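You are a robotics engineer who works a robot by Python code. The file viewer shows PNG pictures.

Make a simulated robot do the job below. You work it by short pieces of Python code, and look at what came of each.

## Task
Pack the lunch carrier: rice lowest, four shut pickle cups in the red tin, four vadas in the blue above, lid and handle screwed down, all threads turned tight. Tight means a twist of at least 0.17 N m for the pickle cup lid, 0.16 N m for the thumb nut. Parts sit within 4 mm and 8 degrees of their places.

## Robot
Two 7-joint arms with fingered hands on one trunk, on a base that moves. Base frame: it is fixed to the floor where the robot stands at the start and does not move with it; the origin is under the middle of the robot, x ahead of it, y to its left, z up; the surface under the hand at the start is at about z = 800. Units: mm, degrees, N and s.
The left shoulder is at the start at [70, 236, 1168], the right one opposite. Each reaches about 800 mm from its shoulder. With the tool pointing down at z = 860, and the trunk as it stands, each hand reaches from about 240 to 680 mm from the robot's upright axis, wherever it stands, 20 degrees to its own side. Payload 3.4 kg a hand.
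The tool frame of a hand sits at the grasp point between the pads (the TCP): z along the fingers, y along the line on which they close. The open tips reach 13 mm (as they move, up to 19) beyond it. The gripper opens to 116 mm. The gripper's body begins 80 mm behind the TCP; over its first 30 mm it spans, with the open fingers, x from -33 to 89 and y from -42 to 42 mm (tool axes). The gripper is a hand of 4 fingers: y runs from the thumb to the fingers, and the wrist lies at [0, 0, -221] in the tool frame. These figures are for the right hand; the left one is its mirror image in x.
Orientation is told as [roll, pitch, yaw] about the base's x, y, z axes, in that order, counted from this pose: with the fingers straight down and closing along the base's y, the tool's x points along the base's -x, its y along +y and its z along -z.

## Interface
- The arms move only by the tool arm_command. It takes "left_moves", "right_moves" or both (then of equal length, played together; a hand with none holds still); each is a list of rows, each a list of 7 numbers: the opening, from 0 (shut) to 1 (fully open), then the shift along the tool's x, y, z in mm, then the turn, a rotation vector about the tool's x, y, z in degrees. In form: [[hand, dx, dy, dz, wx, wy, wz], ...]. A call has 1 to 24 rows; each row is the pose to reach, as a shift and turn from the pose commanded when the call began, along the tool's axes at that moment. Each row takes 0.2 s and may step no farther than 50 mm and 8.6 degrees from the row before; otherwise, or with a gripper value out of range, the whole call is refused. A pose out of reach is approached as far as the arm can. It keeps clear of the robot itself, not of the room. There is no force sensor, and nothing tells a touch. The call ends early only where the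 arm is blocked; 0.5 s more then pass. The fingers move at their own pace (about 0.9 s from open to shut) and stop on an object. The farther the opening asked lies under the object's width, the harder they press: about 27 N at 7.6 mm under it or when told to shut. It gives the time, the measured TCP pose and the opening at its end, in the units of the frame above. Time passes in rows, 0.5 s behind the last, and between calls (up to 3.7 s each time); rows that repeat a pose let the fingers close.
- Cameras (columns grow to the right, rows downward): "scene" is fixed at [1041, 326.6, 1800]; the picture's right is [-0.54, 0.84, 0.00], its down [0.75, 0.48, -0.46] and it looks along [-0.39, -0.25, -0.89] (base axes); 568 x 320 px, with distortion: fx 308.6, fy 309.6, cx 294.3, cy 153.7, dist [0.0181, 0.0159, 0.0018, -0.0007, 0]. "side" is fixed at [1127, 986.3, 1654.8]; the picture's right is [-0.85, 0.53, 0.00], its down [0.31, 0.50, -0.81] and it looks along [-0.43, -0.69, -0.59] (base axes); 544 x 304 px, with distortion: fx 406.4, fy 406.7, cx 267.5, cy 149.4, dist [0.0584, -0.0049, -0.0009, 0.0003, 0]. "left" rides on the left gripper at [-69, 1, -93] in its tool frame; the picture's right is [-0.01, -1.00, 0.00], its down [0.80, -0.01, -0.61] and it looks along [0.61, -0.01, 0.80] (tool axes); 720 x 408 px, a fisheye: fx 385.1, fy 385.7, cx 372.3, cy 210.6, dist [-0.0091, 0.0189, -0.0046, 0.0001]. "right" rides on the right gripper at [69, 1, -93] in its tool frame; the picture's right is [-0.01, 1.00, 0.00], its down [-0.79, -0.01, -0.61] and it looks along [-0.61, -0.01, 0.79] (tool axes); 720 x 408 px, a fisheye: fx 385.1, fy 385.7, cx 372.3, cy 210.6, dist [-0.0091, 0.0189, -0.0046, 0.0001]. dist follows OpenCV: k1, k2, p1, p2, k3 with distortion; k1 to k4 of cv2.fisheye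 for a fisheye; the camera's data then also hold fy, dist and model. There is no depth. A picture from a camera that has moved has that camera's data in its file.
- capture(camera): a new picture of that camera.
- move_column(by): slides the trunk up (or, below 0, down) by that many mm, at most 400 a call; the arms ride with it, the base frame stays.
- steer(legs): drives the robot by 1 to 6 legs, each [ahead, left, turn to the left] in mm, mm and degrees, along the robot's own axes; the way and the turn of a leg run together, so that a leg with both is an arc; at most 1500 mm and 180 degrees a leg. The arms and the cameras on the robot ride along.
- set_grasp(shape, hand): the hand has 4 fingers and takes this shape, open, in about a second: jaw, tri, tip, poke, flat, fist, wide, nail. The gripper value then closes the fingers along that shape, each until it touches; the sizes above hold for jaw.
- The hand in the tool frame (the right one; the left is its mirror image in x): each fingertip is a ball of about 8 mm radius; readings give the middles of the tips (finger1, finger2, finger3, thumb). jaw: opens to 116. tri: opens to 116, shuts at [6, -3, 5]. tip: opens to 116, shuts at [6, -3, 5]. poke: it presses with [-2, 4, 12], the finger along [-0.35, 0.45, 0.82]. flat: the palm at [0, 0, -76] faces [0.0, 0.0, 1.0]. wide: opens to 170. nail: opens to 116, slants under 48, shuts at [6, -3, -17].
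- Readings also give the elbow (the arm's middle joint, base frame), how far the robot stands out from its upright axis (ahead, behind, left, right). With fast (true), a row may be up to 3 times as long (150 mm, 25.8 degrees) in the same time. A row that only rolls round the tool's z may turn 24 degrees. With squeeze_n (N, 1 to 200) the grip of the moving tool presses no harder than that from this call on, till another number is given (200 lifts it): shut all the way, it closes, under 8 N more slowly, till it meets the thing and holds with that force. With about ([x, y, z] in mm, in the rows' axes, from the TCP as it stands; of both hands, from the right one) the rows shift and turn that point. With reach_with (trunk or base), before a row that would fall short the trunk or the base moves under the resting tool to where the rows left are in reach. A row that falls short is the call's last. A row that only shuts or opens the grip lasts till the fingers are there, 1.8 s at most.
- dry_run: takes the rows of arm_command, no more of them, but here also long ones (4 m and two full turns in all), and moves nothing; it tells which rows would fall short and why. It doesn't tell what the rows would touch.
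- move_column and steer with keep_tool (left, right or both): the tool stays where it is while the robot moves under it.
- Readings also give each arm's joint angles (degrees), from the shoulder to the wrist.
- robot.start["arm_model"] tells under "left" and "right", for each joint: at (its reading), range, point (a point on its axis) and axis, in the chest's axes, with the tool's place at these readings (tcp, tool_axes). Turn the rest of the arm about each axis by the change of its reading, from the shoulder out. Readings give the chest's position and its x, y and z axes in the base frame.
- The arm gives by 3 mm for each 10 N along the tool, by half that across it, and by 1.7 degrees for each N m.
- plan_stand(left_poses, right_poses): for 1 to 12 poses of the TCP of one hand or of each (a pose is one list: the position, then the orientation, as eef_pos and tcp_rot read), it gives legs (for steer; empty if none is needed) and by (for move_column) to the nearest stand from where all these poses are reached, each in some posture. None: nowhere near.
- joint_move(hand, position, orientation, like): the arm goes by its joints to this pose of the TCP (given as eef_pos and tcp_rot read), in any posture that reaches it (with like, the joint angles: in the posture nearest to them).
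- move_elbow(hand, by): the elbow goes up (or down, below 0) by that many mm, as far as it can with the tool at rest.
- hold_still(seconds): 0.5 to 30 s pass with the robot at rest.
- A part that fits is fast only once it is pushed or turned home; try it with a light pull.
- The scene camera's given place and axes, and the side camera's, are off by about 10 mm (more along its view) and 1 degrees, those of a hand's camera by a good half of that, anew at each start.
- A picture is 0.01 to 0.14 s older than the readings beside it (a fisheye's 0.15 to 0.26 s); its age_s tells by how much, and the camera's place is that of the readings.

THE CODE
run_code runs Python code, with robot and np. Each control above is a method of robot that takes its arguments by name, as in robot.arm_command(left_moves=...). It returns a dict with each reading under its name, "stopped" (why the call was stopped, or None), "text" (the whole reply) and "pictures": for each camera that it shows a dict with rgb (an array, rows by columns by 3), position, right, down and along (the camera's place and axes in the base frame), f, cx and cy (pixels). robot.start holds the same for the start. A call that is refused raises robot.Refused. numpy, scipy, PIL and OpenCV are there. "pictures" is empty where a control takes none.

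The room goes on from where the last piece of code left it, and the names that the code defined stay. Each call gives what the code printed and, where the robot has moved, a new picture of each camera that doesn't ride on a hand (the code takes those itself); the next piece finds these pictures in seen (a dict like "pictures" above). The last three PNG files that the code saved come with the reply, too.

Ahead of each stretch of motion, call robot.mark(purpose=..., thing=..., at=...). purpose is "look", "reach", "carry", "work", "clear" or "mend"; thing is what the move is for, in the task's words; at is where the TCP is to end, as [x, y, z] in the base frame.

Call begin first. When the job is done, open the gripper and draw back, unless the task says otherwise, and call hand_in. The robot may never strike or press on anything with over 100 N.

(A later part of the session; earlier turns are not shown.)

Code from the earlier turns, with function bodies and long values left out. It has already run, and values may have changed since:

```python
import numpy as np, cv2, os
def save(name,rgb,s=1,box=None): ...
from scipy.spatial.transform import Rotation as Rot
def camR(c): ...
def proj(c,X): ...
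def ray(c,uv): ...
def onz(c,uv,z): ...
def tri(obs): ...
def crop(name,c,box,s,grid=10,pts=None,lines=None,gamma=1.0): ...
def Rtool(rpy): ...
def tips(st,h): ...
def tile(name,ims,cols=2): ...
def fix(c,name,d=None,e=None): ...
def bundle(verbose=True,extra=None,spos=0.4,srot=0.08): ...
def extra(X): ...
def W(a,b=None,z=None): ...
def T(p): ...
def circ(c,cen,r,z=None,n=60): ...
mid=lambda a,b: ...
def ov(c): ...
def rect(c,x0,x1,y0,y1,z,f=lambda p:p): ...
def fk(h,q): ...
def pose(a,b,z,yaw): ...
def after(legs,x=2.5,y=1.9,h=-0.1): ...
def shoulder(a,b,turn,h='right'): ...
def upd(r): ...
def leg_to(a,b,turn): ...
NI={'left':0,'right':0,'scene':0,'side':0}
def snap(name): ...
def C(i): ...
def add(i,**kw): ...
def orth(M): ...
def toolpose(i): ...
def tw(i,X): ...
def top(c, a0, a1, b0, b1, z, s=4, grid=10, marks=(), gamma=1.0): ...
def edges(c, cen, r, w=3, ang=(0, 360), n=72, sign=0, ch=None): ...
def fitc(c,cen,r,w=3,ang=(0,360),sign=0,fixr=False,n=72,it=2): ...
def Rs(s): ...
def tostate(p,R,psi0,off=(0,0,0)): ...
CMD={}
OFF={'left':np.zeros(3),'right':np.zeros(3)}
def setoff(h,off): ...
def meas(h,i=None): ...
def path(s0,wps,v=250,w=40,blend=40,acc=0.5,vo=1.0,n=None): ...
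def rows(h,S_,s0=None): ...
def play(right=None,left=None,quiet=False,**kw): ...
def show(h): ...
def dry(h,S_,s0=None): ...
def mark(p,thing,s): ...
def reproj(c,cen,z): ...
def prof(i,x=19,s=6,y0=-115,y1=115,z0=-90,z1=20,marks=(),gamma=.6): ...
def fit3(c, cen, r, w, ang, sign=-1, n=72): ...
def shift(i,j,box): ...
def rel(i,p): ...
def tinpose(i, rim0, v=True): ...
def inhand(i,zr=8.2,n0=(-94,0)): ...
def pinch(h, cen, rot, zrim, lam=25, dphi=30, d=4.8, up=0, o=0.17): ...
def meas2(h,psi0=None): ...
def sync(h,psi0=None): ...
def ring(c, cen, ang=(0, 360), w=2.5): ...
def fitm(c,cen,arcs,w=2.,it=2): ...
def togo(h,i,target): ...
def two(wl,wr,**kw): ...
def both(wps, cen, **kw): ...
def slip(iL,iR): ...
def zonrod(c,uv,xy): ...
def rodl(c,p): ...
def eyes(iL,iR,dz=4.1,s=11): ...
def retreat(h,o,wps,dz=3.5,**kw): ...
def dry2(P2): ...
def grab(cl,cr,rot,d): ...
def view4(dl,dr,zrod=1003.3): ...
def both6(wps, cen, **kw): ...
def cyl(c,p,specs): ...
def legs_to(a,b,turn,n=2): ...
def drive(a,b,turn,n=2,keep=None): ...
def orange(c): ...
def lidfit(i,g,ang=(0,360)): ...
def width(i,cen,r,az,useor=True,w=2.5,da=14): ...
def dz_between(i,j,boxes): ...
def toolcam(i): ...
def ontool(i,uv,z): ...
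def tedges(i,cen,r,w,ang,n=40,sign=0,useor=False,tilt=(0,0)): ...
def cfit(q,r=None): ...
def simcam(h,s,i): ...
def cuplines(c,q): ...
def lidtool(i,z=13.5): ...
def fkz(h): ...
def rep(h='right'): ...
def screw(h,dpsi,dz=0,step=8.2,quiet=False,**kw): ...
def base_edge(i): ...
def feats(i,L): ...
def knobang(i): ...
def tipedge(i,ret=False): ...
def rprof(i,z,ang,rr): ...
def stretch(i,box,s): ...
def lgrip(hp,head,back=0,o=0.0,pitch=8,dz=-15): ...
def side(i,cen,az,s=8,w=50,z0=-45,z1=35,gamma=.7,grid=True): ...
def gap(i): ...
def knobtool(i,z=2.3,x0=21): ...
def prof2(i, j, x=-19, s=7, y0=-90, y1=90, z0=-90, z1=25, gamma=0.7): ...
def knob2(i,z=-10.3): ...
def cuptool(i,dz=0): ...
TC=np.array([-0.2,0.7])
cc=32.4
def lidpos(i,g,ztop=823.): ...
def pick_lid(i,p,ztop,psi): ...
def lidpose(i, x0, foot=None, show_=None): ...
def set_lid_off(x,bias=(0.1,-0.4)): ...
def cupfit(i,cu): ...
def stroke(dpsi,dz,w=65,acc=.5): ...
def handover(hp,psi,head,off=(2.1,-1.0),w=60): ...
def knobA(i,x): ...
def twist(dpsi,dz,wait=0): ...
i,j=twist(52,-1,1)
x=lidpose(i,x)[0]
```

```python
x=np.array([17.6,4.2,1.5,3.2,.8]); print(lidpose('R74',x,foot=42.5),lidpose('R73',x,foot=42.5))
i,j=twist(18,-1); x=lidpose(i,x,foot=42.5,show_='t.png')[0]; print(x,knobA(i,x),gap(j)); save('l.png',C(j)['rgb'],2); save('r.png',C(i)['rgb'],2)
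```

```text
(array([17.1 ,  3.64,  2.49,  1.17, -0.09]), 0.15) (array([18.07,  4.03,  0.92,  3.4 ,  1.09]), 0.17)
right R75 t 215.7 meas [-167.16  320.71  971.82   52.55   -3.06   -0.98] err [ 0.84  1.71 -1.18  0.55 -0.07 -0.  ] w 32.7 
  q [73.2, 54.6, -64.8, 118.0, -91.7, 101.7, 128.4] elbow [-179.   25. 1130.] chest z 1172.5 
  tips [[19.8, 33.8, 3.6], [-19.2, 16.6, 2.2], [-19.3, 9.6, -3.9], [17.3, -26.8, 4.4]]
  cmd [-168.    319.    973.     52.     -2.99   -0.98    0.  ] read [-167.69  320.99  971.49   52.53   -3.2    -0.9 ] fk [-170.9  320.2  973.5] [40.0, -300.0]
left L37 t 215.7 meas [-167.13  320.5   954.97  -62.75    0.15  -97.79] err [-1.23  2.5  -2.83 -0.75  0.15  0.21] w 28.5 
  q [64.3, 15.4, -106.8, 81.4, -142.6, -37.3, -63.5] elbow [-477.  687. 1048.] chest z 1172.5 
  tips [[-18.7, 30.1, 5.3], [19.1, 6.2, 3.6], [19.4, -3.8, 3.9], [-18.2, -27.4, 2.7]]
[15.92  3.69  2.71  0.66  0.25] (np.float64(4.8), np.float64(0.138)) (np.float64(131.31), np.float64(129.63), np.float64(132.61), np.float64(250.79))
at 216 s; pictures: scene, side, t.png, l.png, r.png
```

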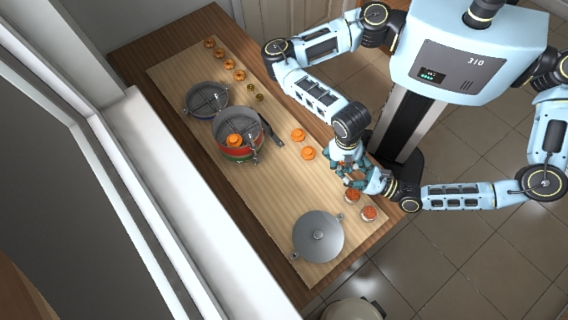

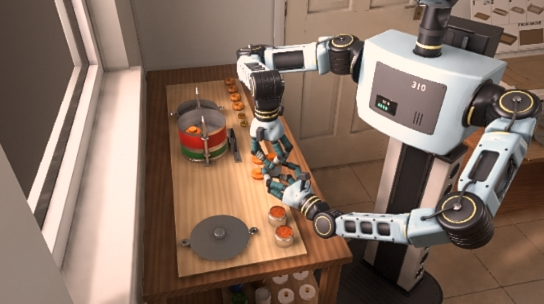

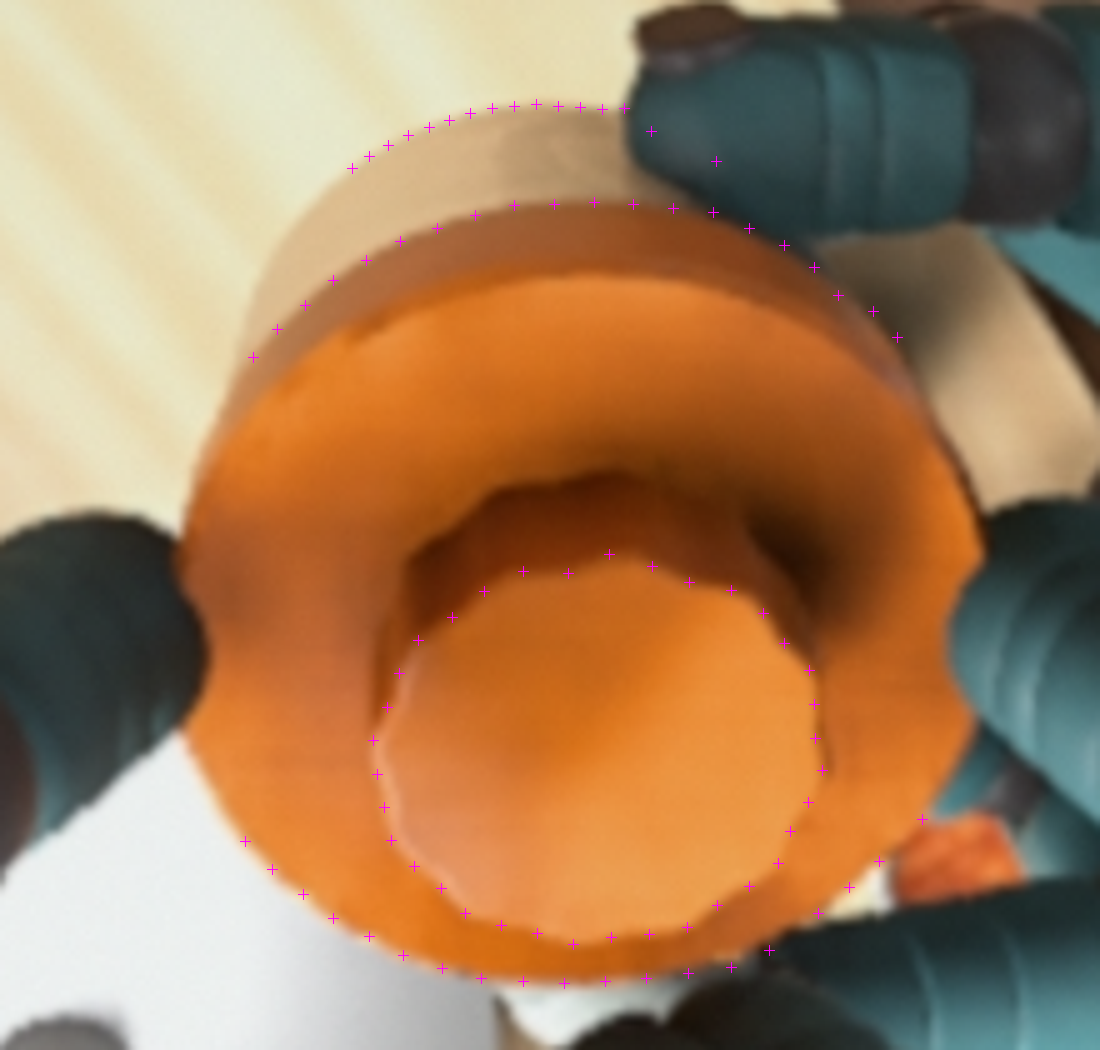

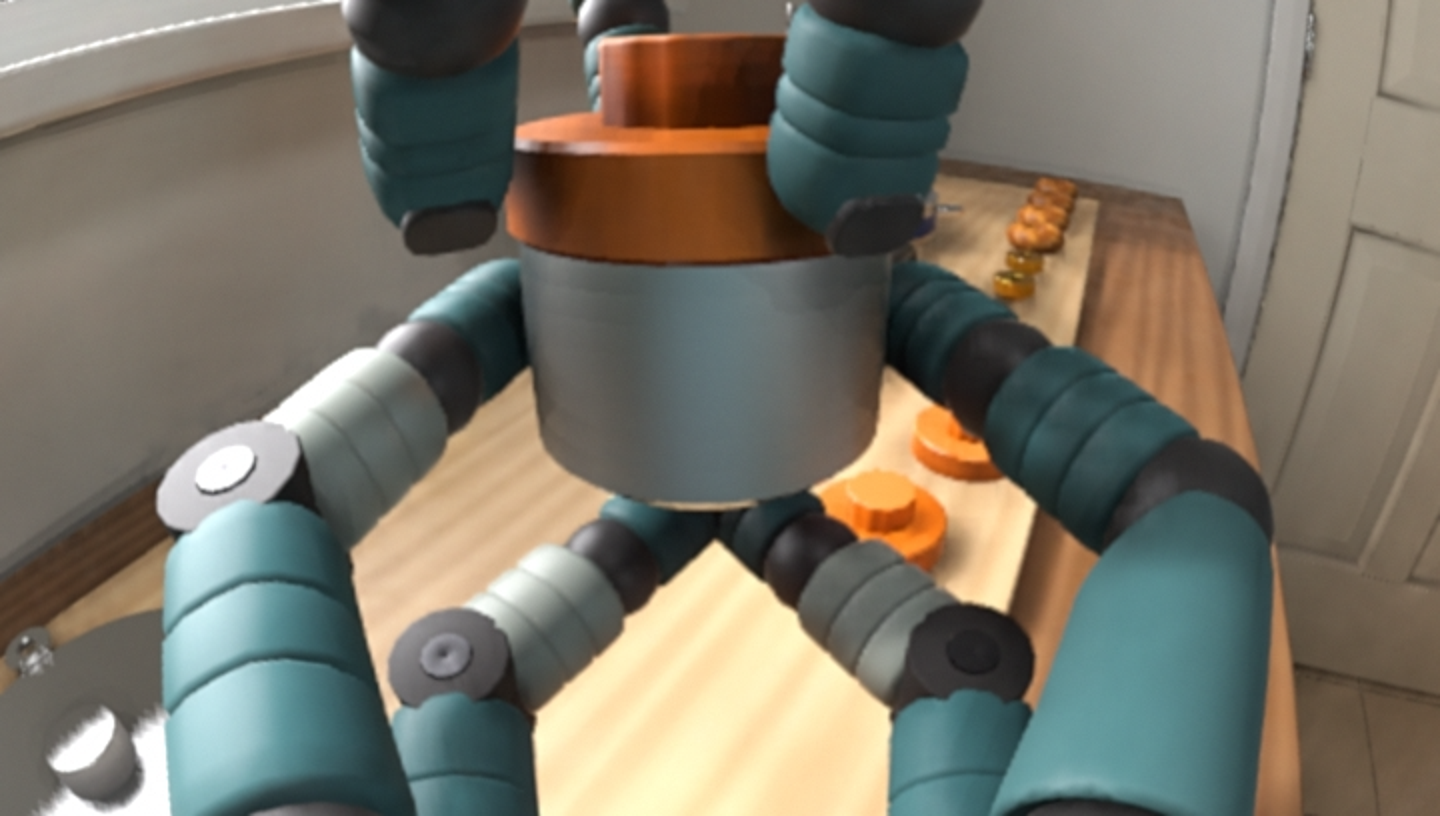

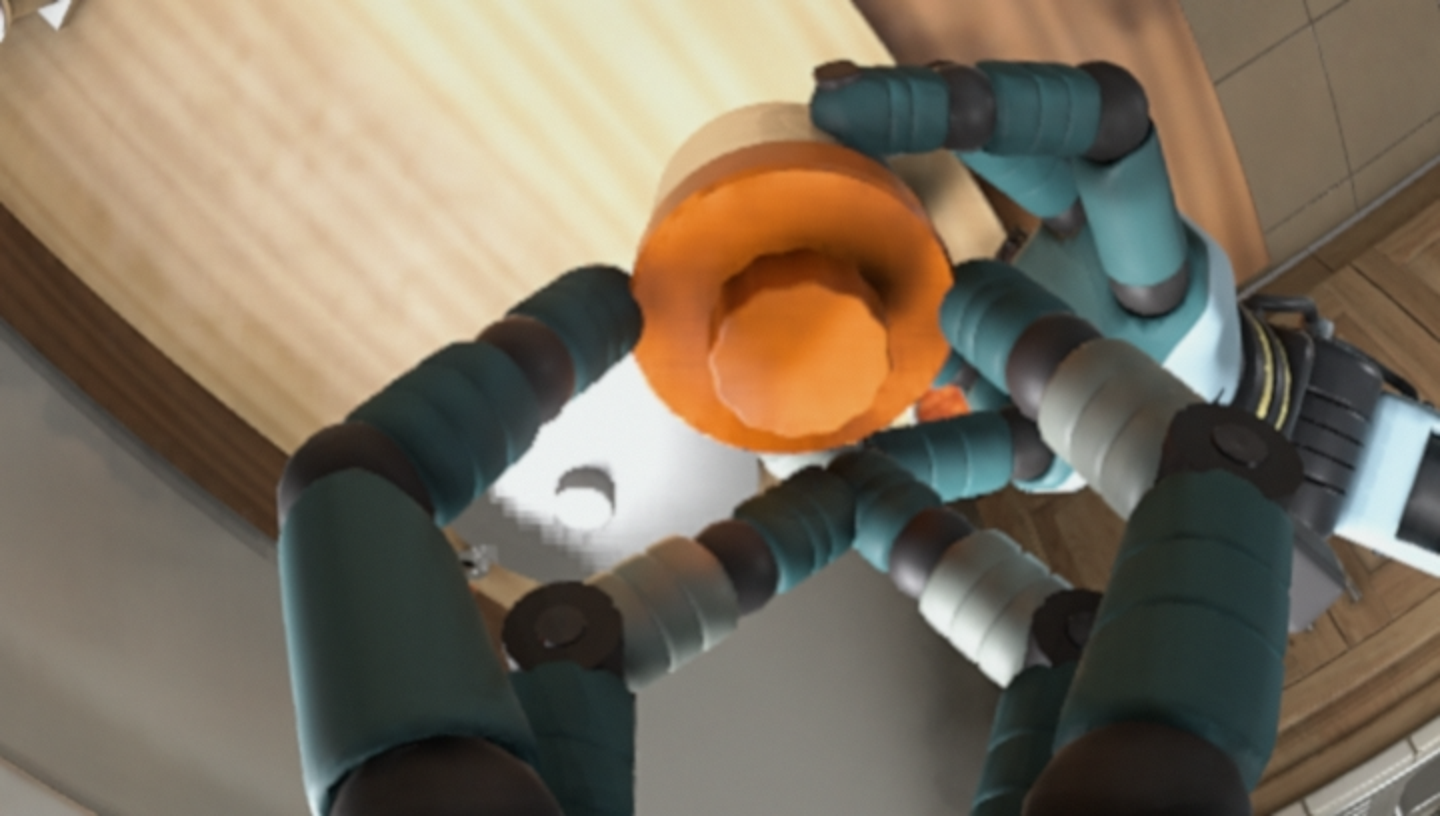

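```python
setoff('right',(x[0]+.3,x[1],x[2]+9.5)); g=CMD['right'].copy(); a=g.copy(); a[4:6]=[-.6,-.4]; a[3]+=.5
r=play(right=[a],quiet=True) if False else None
# same lid point, new grip offset
def regrip_rows(h,a,newoff,o,psi=None,tilt=(0,0),wait=3):
    old=OFF[h].copy(); conv=lambda s:np.r_[T(W(s[:3])+Rs(s)@(np.array(newoff)-old)),s[3:]]
    setoff(h,newoff); a1=conv(a); b=a1.copy(); b[6]=o; e=a.copy(); e[4:6]=tilt; e[6]=o
    if psi is not None: e[3]=psi
    return a1,b,e
a1,b,e=regrip_rows('right',a,(18.7,0,10.2),.36); print(CMD['right'],a1,e)
mid=(b+e)/2; s=e.copy(); s[6]=0; t1=s.copy(); t1[3]-=3.5; t2=s.copy(); t2[3]-=8
mark('mend','pickle cup lid',e)
r=play(right=[a1,b,b,mid,e,e]); rep(); i='R%d'%NI['right']; x=lidpose(i,[18.7,0,.7,0,0],foot=42.5,show_='t.png')[0]; print(x,knobA(i,x))
```

```text
[-165.24  315.82  974.35   52.     -2.99   -0.98    0.  ] [-165.25  315.9   974.53   52.5    -0.6    -0.4     0.  ] [-166.68  320.14  972.58   52.5     0.      0.      0.36]
right R76 t 218.0 meas [-166.36  319.56  971.74   52.59    0.06    0.07] err [ 0.31 -0.58 -0.83  0.09  0.06  0.07] w 60.9 
  q [74.2, 51.7, -66.5, 117.7, -93.7, 104.2, 130.5] elbow [-172.   41. 1130.] chest z 1172.5 
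  tips [[19.1, 38.1, 4.0], [-19.4, 37.8, 3.8], [-18.4, -38.7, 3.6], [18.2, -39.1, 4.5]]
  cmd [-166.68  320.14  972.58   52.5     0.      0.      0.36] read [-168.28  320.91  970.97   52.6    -0.      0.2 ] fk [-170.8  320.8  972.5] [40.0, -300.0]
[18.1   1.09 -0.01 -1.65 -0.78] (np.float64(1.4), np.float64(0.135))
at 218 s; pictures: scene, side, t.png
```

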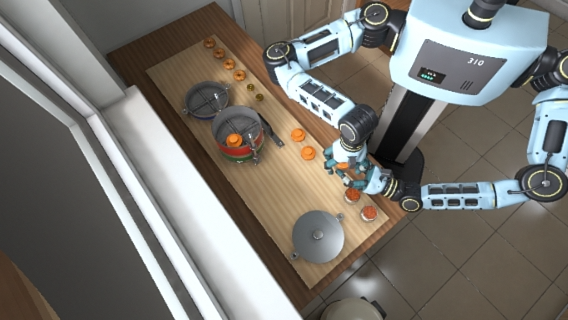

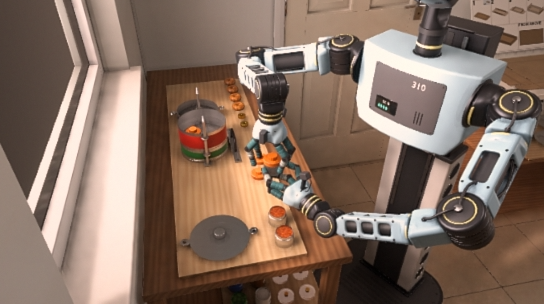

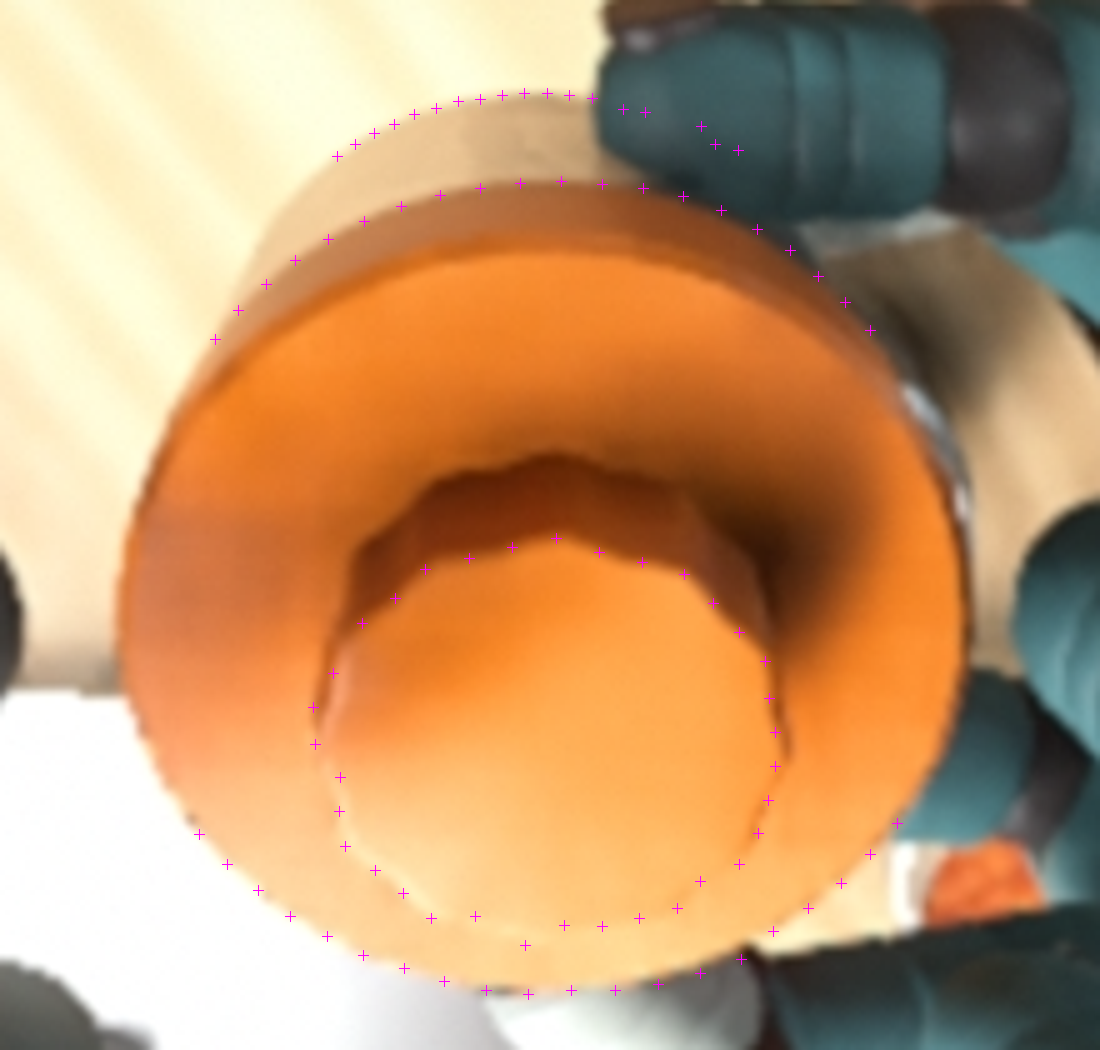

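```python
g=CMD['right'].copy(); R_=Rs(g); g[:3]=T(W(g[:3])+R_@[-.7,1.0,0]); g[6]=0
S_=[g]*7
for d in(3,6,8): a=g.copy(); a[3]-=d; S_.append(a)
mark('work','pickle cup lid',g)
r=play(right=S_); rep(); show('left'); i='R%d'%NI['right']; j='L%d'%NI['left']
x=lidpose(i,[18.7,0,0,0,0],foot=42.5,show_='t.png')[0]; print(x,knobA(i,x),gap(j)); save('l.png',C(j)['rgb'],2)
```

```text
right R77 t 220.5 meas [-165.28  321.25  972.28   44.62   -0.12    0.25] err [ 1.77 -0.05 -0.3   0.12 -0.12  0.25] w 32.5 
  q [74.0, 51.7, -66.2, 117.1, -93.8, 104.3, 137.9] elbow [-172.   41. 1132.] chest z 1172.5 
  tips [[19.5, 33.0, 5.5], [-19.2, 6.3, 5.1], [-18.4, -7.4, 4.4], [18.4, -33.6, 4.2]]
  cmd [-167.05  321.3   972.58   44.5     0.      0.      0.  ] read [-167.16  322.23  970.07   44.6    -0.2     0.2 ] fk [-169.9  322.1  972.6] [30.0, -310.0]
left L38 t 220.5 meas [-167.14  319.65  956.35  -62.07   -0.04  -97.84] err [-1.24  1.65 -1.45 -0.07 -0.04  0.16] w 28.9 
  q [63.7, 15.8, -106.0, 82.1, -142.2, -36.3, -64.7] elbow [-479.  692. 1045.] chest z 1172.5 
  tips [[-19.2, 28.0, 4.7], [19.1, 6.2, 3.6], [19.4, -3.8, 3.9], [-19.0, -30.1, 3.9]]
[19.86 -0.09 -0.66 -0.68  0.67] (np.float64(-6.9), np.float64(0.109)) (np.float64(135.13), np.float64(105.68), np.float64(135.2), np.float64(251.21))
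at 221 s; pictures: scene, side, t.png, l.png
```

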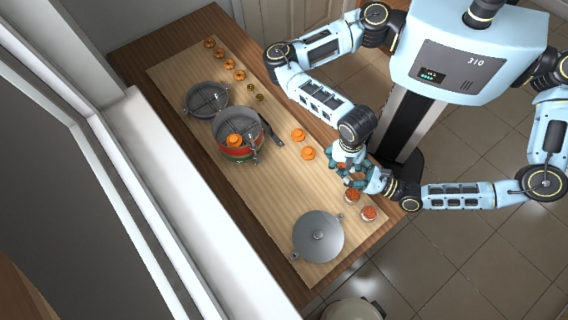

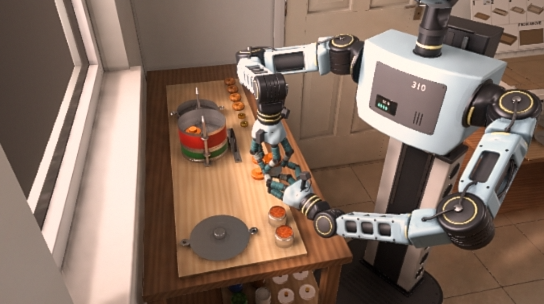

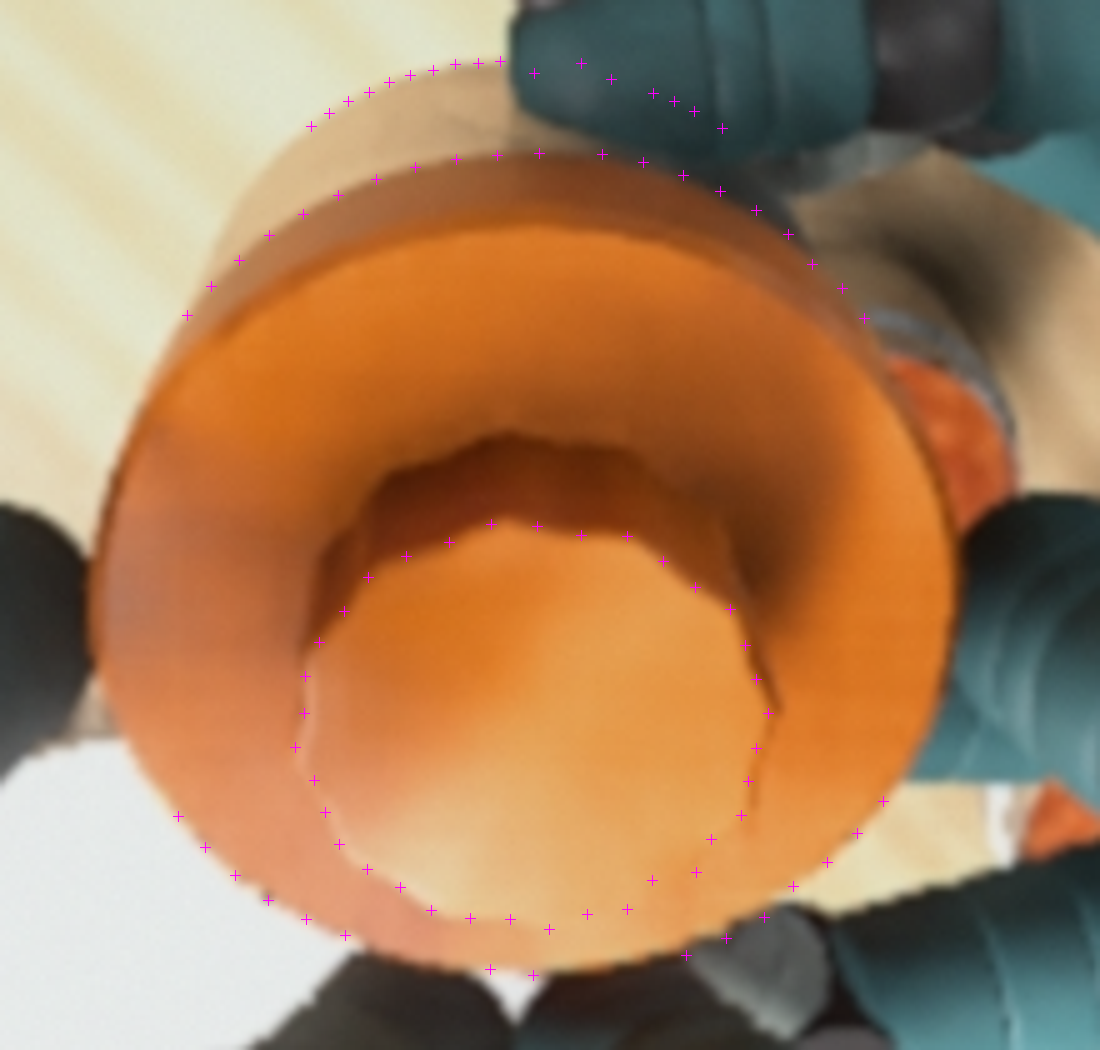

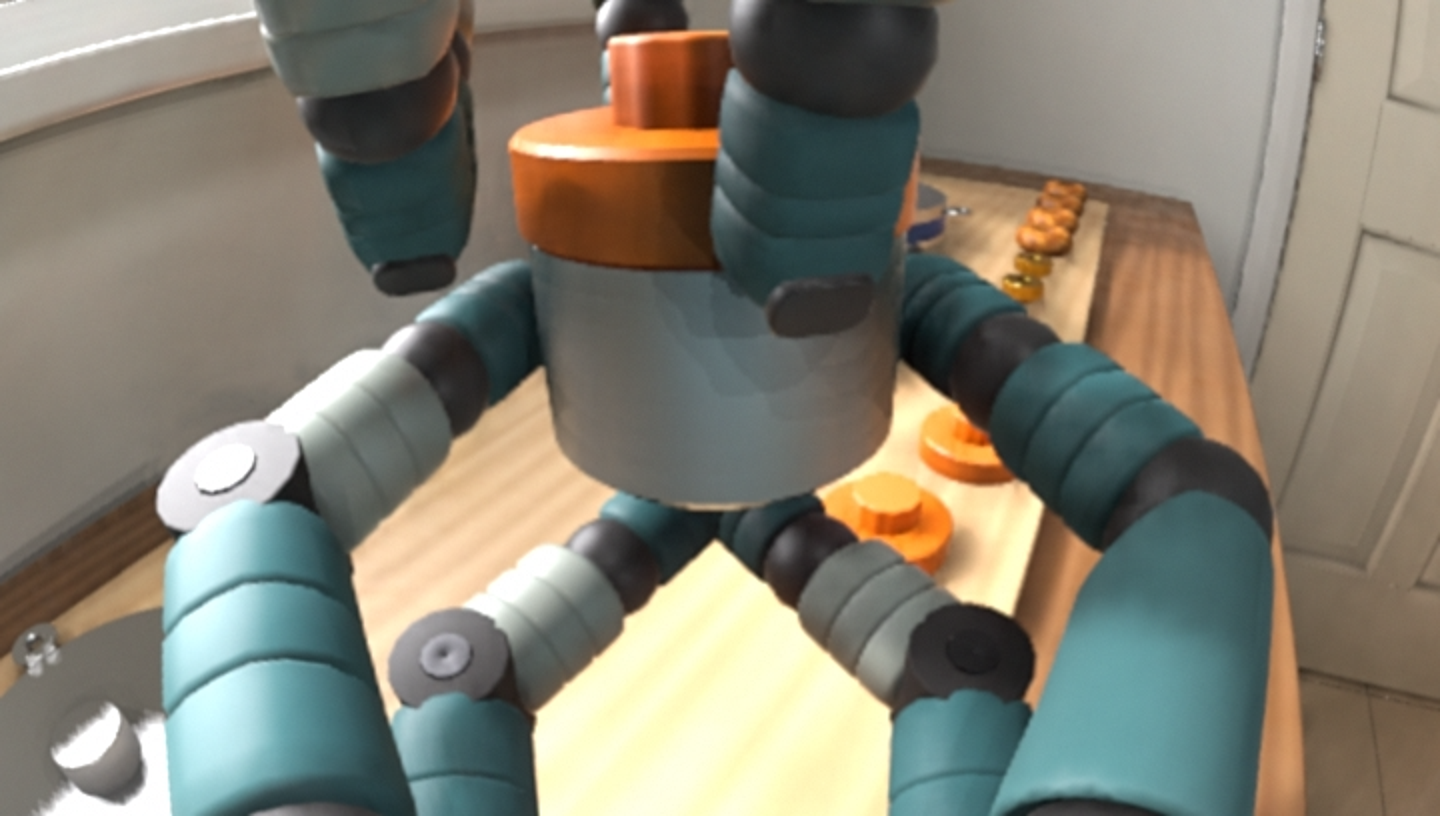

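```python
setoff('right',(19.3,0,9.2))
g=CMD['right'].copy(); S_=[g]*2
for d in(3,6,9): a=g.copy(); a[3]-=d; S_.append(a)
r=play(right=S_); rep(); show('left'); i='R%d'%NI['right']; j='L%d'%NI['left']
x=lidpose(i,[19.5,0,-.5,0,0],foot=42.5,show_='t.png')[0]; print(x,knobA(i,x),gap(j))
```

```text
right R78 t 222.2 meas [-166.45  322.1   971.94   36.16    0.13    0.07] err [ 1.02  1.22 -1.64  0.66  0.13  0.07] w 30.6 
  q [73.7, 52.0, -66.0, 117.2, -94.1, 104.3, 146.1] elbow [-172.   39. 1130.] chest z 1172.5 
  tips [[19.1, 30.6, 4.1], [-18.9, 3.8, 2.8], [-18.7, -4.6, 3.9], [18.1, -30.5, 4.0]]
  cmd [-167.47  320.88  973.58   35.5     0.      0.      0.  ] read [-168.02  322.09  972.13   36.2     0.      0.1 ] fk [-170.6  322.3  972.8] [20.0, -310.0]
left L39 t 222.2 meas [-166.41  320.55  955.95  -62.64   -0.1   -97.89] err [-0.51  2.55 -1.85 -0.64 -0.1   0.11] w 28.9 
  q [64.1, 15.6, -106.5, 81.6, -142.5, -37.1, -63.9] elbow [-480.  691. 1048.] chest z 1172.5 
  tips [[-19.0, 29.4, 3.0], [19.1, 6.2, 3.6], [19.4, -3.8, 3.9], [-19.0, -30.1, 3.9]]
[19.74  0.17 -1.09  0.17  0.97] (np.float64(-13.7), np.float64(0.133)) (np.float64(120.21), np.float64(116.08), np.float64(138.85), np.float64(251.69))
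at 222 s; pictures: scene, side, t.png
```

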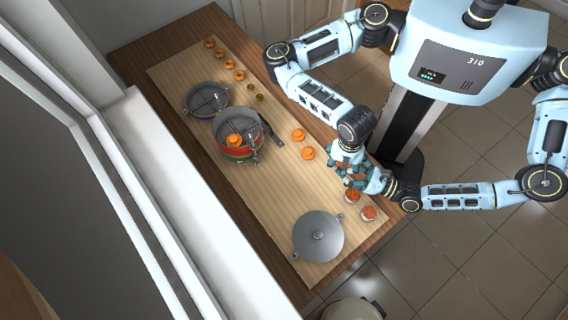

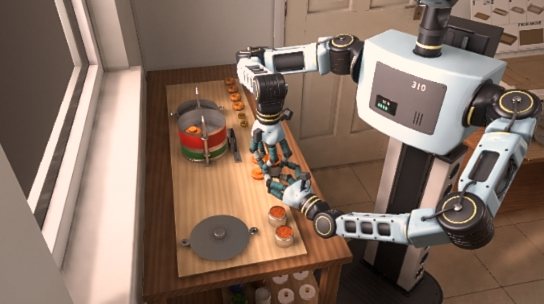

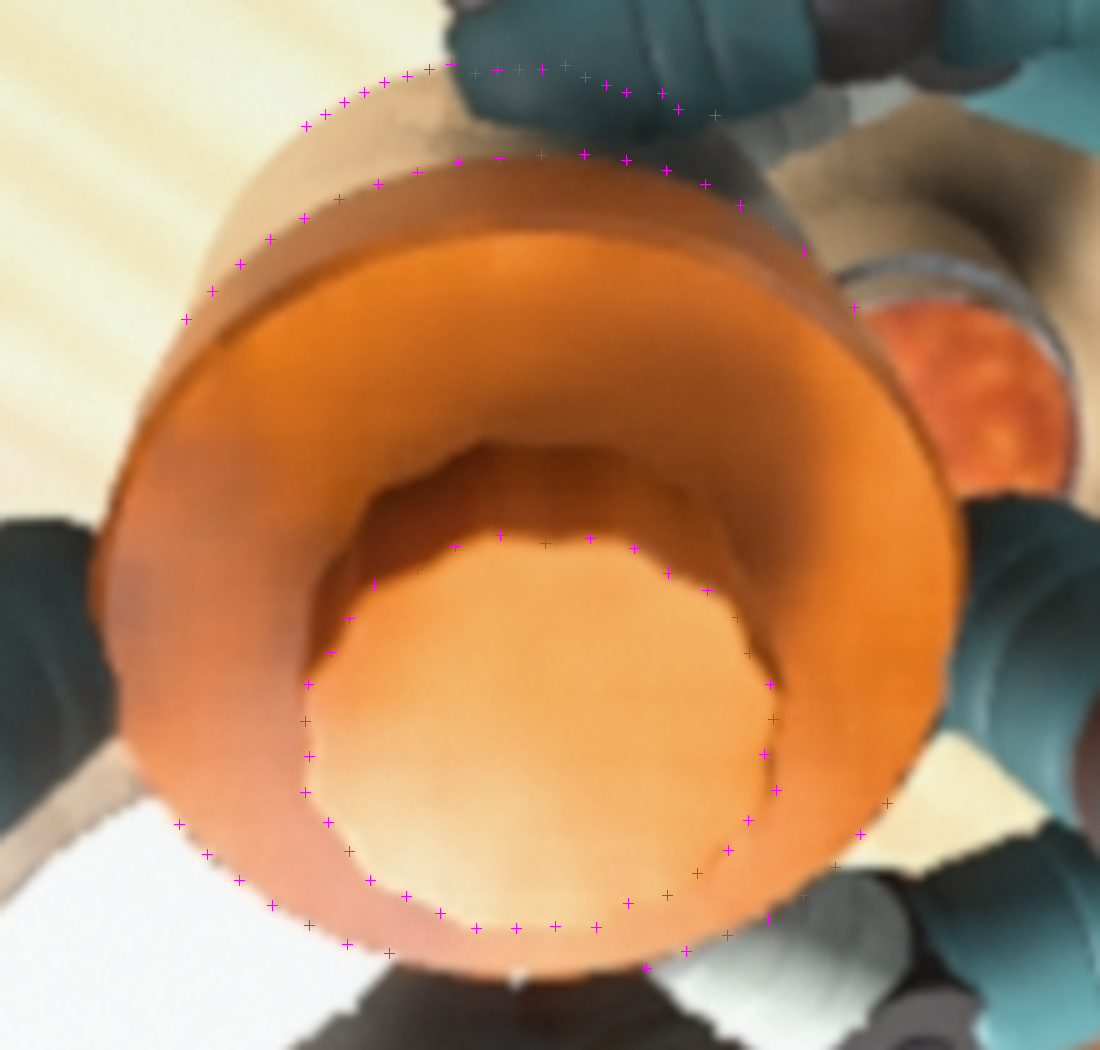

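```python
set_lid_off(np.r_[x[:3],0.1,-.4])
q=TC+[-cc,-cc]; psi=45
gl=CMD['left'].copy(); gl[6]=.6; gr=CMD['right'].copy()
Sl=np.vstack([[gl]*4,path(gl,[lgrip([-168,394,975],-55,128,.6,dz=-18.5)],v=200)])
Sr=np.vstack([[gr]*4,path(gr,[[-120,100,982],[q[0]-.5,q[1]-1.5,968,psi]],v=230,blend=[80])])
mark('carry','pickle cup',[q[0],q[1],901])
def tinfit(i,z=927.5,r=79.7):
    c=C(i); f=fitc(c,(TC[0],TC[1],z),r,2,(0,360),fixr=True,n=180,it=3); return f
if dry2(dict(left=Sl,right=Sr)):
    r=play(left=Sl,right=Sr); rep()
    i='R%d'%NI['right']; x=lidpose(i,x,foot=42.5)[0]; print(x,tinfit(i)); save('r.png',C(i)['rgb'],2)
    f=tinfit(i)[0]; top(C(i),-100,100,-110,100,927.5,s=4,marks=[(f[0],f[1],80),(f[0],f[1],77.7)]).save('t.png')
```

```text
dry every row is in reach
right R79 t 227.7 meas [-32.23 -31.78 967.43  44.9    0.18  -0.04] err [ 0.87  1.42 -0.57 -0.1   0.18 -0.04] w 30.5 
  q [64.4, 99.7, -63.4, 95.1, -85.8, 90.8, 71.3] elbow [-307. -123. 1188.] chest z 1171.1 
  tips [[19.1, 30.6, 4.1], [-18.9, 3.8, 2.8], [-18.7, -4.6, 3.9], [18.1, -30.5, 4.0]]
left L40 t 227.7 meas [-241.08  498.09  940.49  -54.83    0.27  -97.64] err [-0.38  0.26  1.81  0.17  0.27  0.36] w 69.3 
  q [66.2, 46.2, -111.6, 94.8, -147.3, -49.4, -63.1] elbow [-591.  778. 1078.] chest z 1171.1 
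  tips [[-18.8, 42.6, 5.3], [19.2, 41.9, 4.1], [18.7, -43.4, 5.3], [-18.8, -43.1, 5.0]]
  cmd [-33.1 -33.2 968.   45.    0.    0.    0. ] read [-33.59 -31.21 966.59  44.8    0.     0.  ] fk [-35.7 -31.6 968.6] [100.0, -240.0]
[20.37  0.54 -2.   -0.14 -0.82] (array([ -1.13,  -0.16, 927.5 ]), np.float64(79.7), 0.31, 131)
at 228 s; pictures: scene, side, r.png, t.png
```

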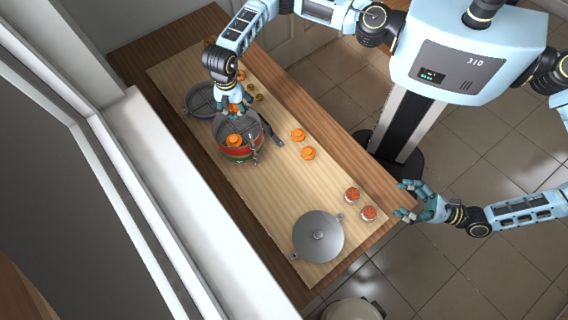

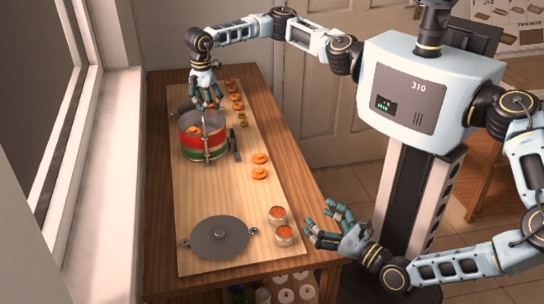

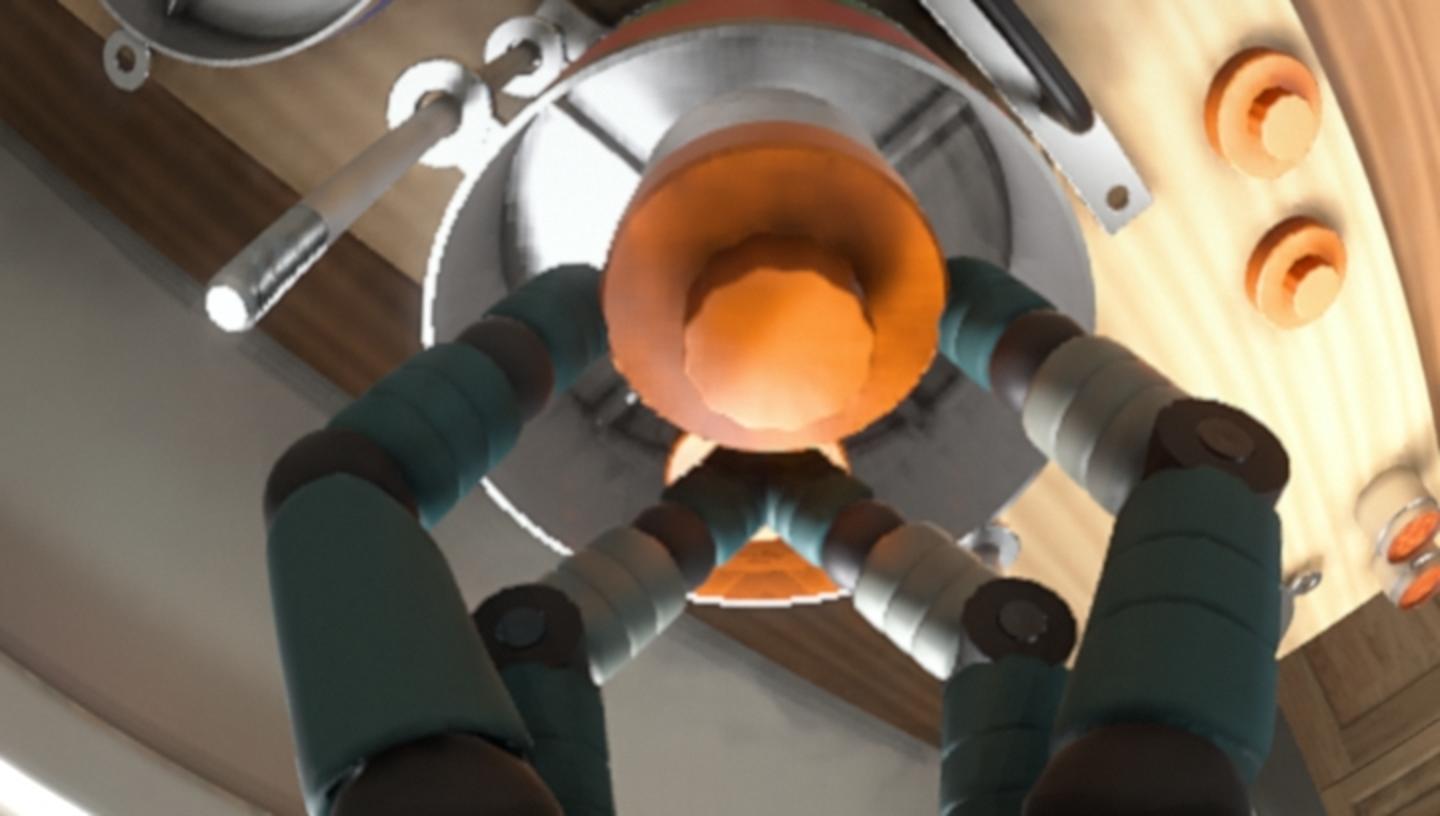

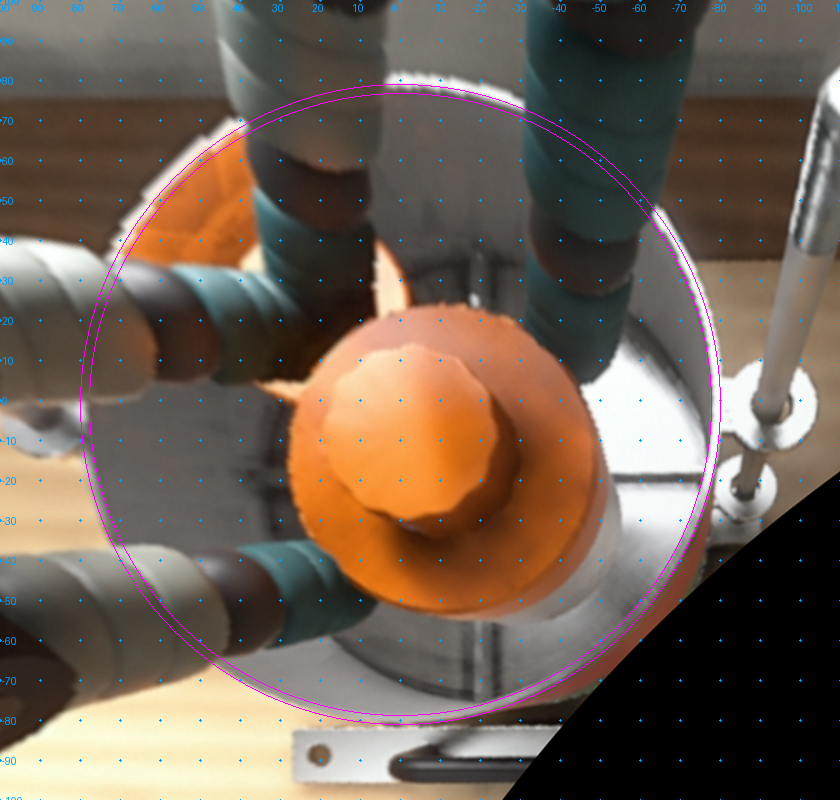

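```python
TC=np.array([0,0.8]); setoff('right',(20,.4,8.0))
def lower_cup(i,q,psi,z=901.3,tilt=(0,0)):
    tg=togo('right',i,[q[0],q[1],z,psi,0,0,0]); tg[3:6]=[psi,*tilt]; print(tg)
    r=play(right=path(CMD['right'],[[tg[0],tg[1],948,psi,*tilt],tg],v=110,blend=10,acc=.5)); rep(); return 'R%d'%NI['right']
i=lower_cup('R79',TC+[-cc,-cc],45)
x=lidpose(i,x)[0]; print(x,tinfit(i)); save('r.png',C(i)['rgb'],2)
```

```text
[-33.27 -33.03 901.87  45.     0.     0.     0.  ]
right R80 t 229.6 meas [-31.11 -31.84 902.63  44.77   0.11  -0.03] err [ 2.17  1.19  0.76 -0.23  0.11 -0.03] w 30.9 
  q [58.9, 98.6, -69.6, 94.5, -86.4, 79.2, 71.3] elbow [-303. -126. 1187.] chest z 1171.2 
  tips [[19.1, 30.6, 4.1], [-18.9, 3.8, 2.8], [-18.7, -4.6, 3.9], [18.1, -30.5, 4.0]]
  cmd [-33.27 -33.03 901.87  45.     0.     0.     0.  ] read [-33.18 -30.97 902.4   44.8    0.     0.  ] fk [-35.3 -31.1 903.2] [100.0, -240.0]
[16.35  0.57  2.95 -0.5  -4.39] (array([  1.85,   0.86, 927.5 ]), np.float64(79.7), 0.25, 146)
at 230 s; pictures: scene, side, r.png
```

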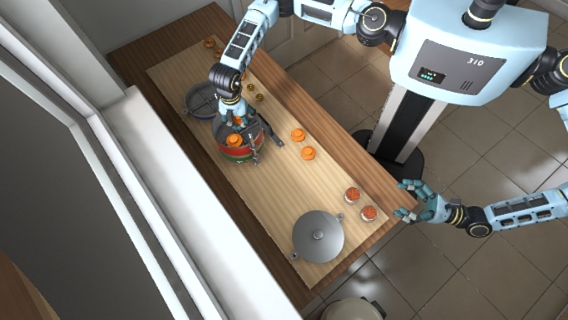

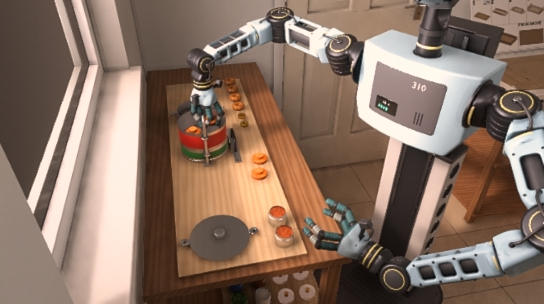

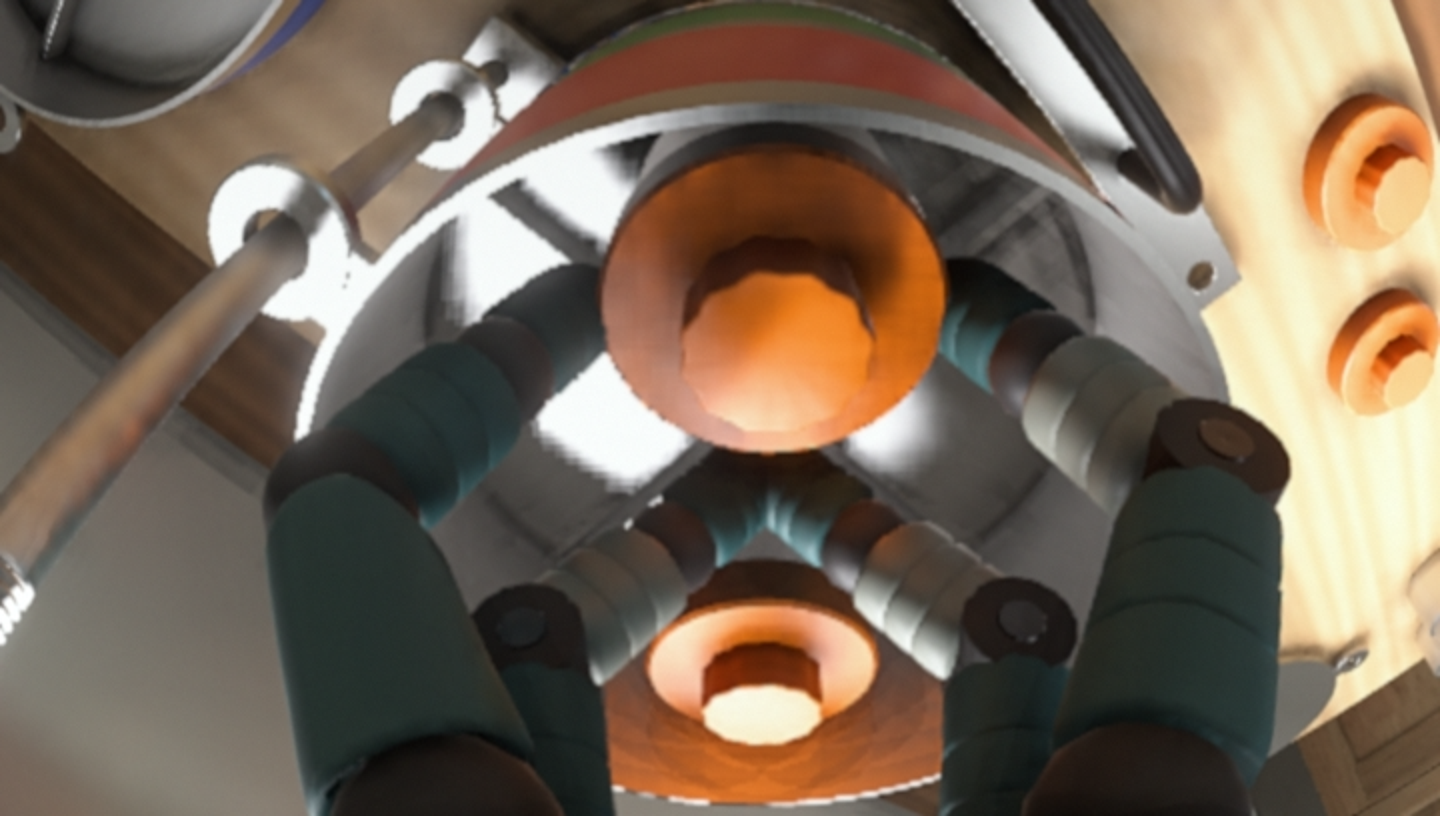

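```python
setoff('right',(19,0,10))
g=CMD['right'].copy(); g[2]+=1; g[6]=.315
l3=np.array([-175.5,103.3])
hov=[l3[0]-1,l3[1]-1.2,848,192,0,0,.345]
S_=np.vstack([[g]*4,path(g,[[None,None,962],[-130,20,962,120],hov],v=220,w=75,blend=[14,45])])
print(S_[:,:4].round(0).tolist())
mark('reach','pickle cup lid',[l3[0],l3[1],817])
if dry2(dict(right=S_)):
    r=play(right=S_,fast=True); rep()
    i='R%d'%NI['right']; save('r.png',C(i)['rgb'],2); print(lidpos(i,l3)); print(lidpose(i,[19,0,35,0,0]))
    print(lidpose('R67',[19,-1,38,0,0]))
```

```text
[[-32.0, -33.0, 901.0, 45.0], [-32.0, -33.0, 901.0, 45.0], [-32.0, -33.0, 901.0, 45.0], [-32.0, -33.0, 901.0, 45.0], [-32.0, -33.0, 909.0, 45.0], [-32.0, -33.0, 934.0, 45.0], [-41.0, -28.0, 962.0, 52.0], [-60.0, -18.0, 962.0, 66.0], [-79.0, -8.0, 962.0, 81.0], [-98.0, 3.0, 962.0, 95.0], [-115.0, 14.0, 958.0, 110.0], [-130.0, 27.0, 949.0, 124.0], [-142.0, 41.0, 932.0, 139.0], [-151.0, 58.0, 910.0, 153.0], [-161.0, 74.0, 887.0, 167.0], [-169.0, 89.0, 866.0, 181.0], [-175.0, 99.0, 852.0, 189.0], [-176.0, 102.0, 848.0, 192.0]]
dry every row is in reach
right R81 t 234.3 meas [-175.44  104.96  849.08  191.96   -0.01   -0.09] err [ 1.06  2.86  1.08 -0.04 -0.01 -0.09] w 56.9 
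  q [58.4, 108.6, -84.3, 140.2, -103.2, 67.0, -37.5] elbow [-341. -136. 1207.] chest z 1170.5 
  tips [[18.5, 36.0, 4.1], [-18.6, 37.6, 3.9], [-19.3, -37.1, 3.6], [17.6, -36.5, 5.0]]
  cmd [-176.5   102.1   848.    192.      0.      0.      0.34] read [-176.31  104.63  847.9   192.     -0.1    -0.  ] fk [-179.8  101.7  848.8] [210.0, -130.0]
((array([-175.53,  105.05,  834.  ]), np.float64(12.83), 0.15, 120), (array([-175.62,  104.98,  823.  ]), np.float64(26.08), 0.1, 120))
(array([19.47, -0.14, 34.31, -0.01, -1.08]), 0.1)
(array([19.5 , -0.95, 38.45,  0.32, -1.  ]), 0.1)
at 234 s; pictures: scene, side, r.png
```

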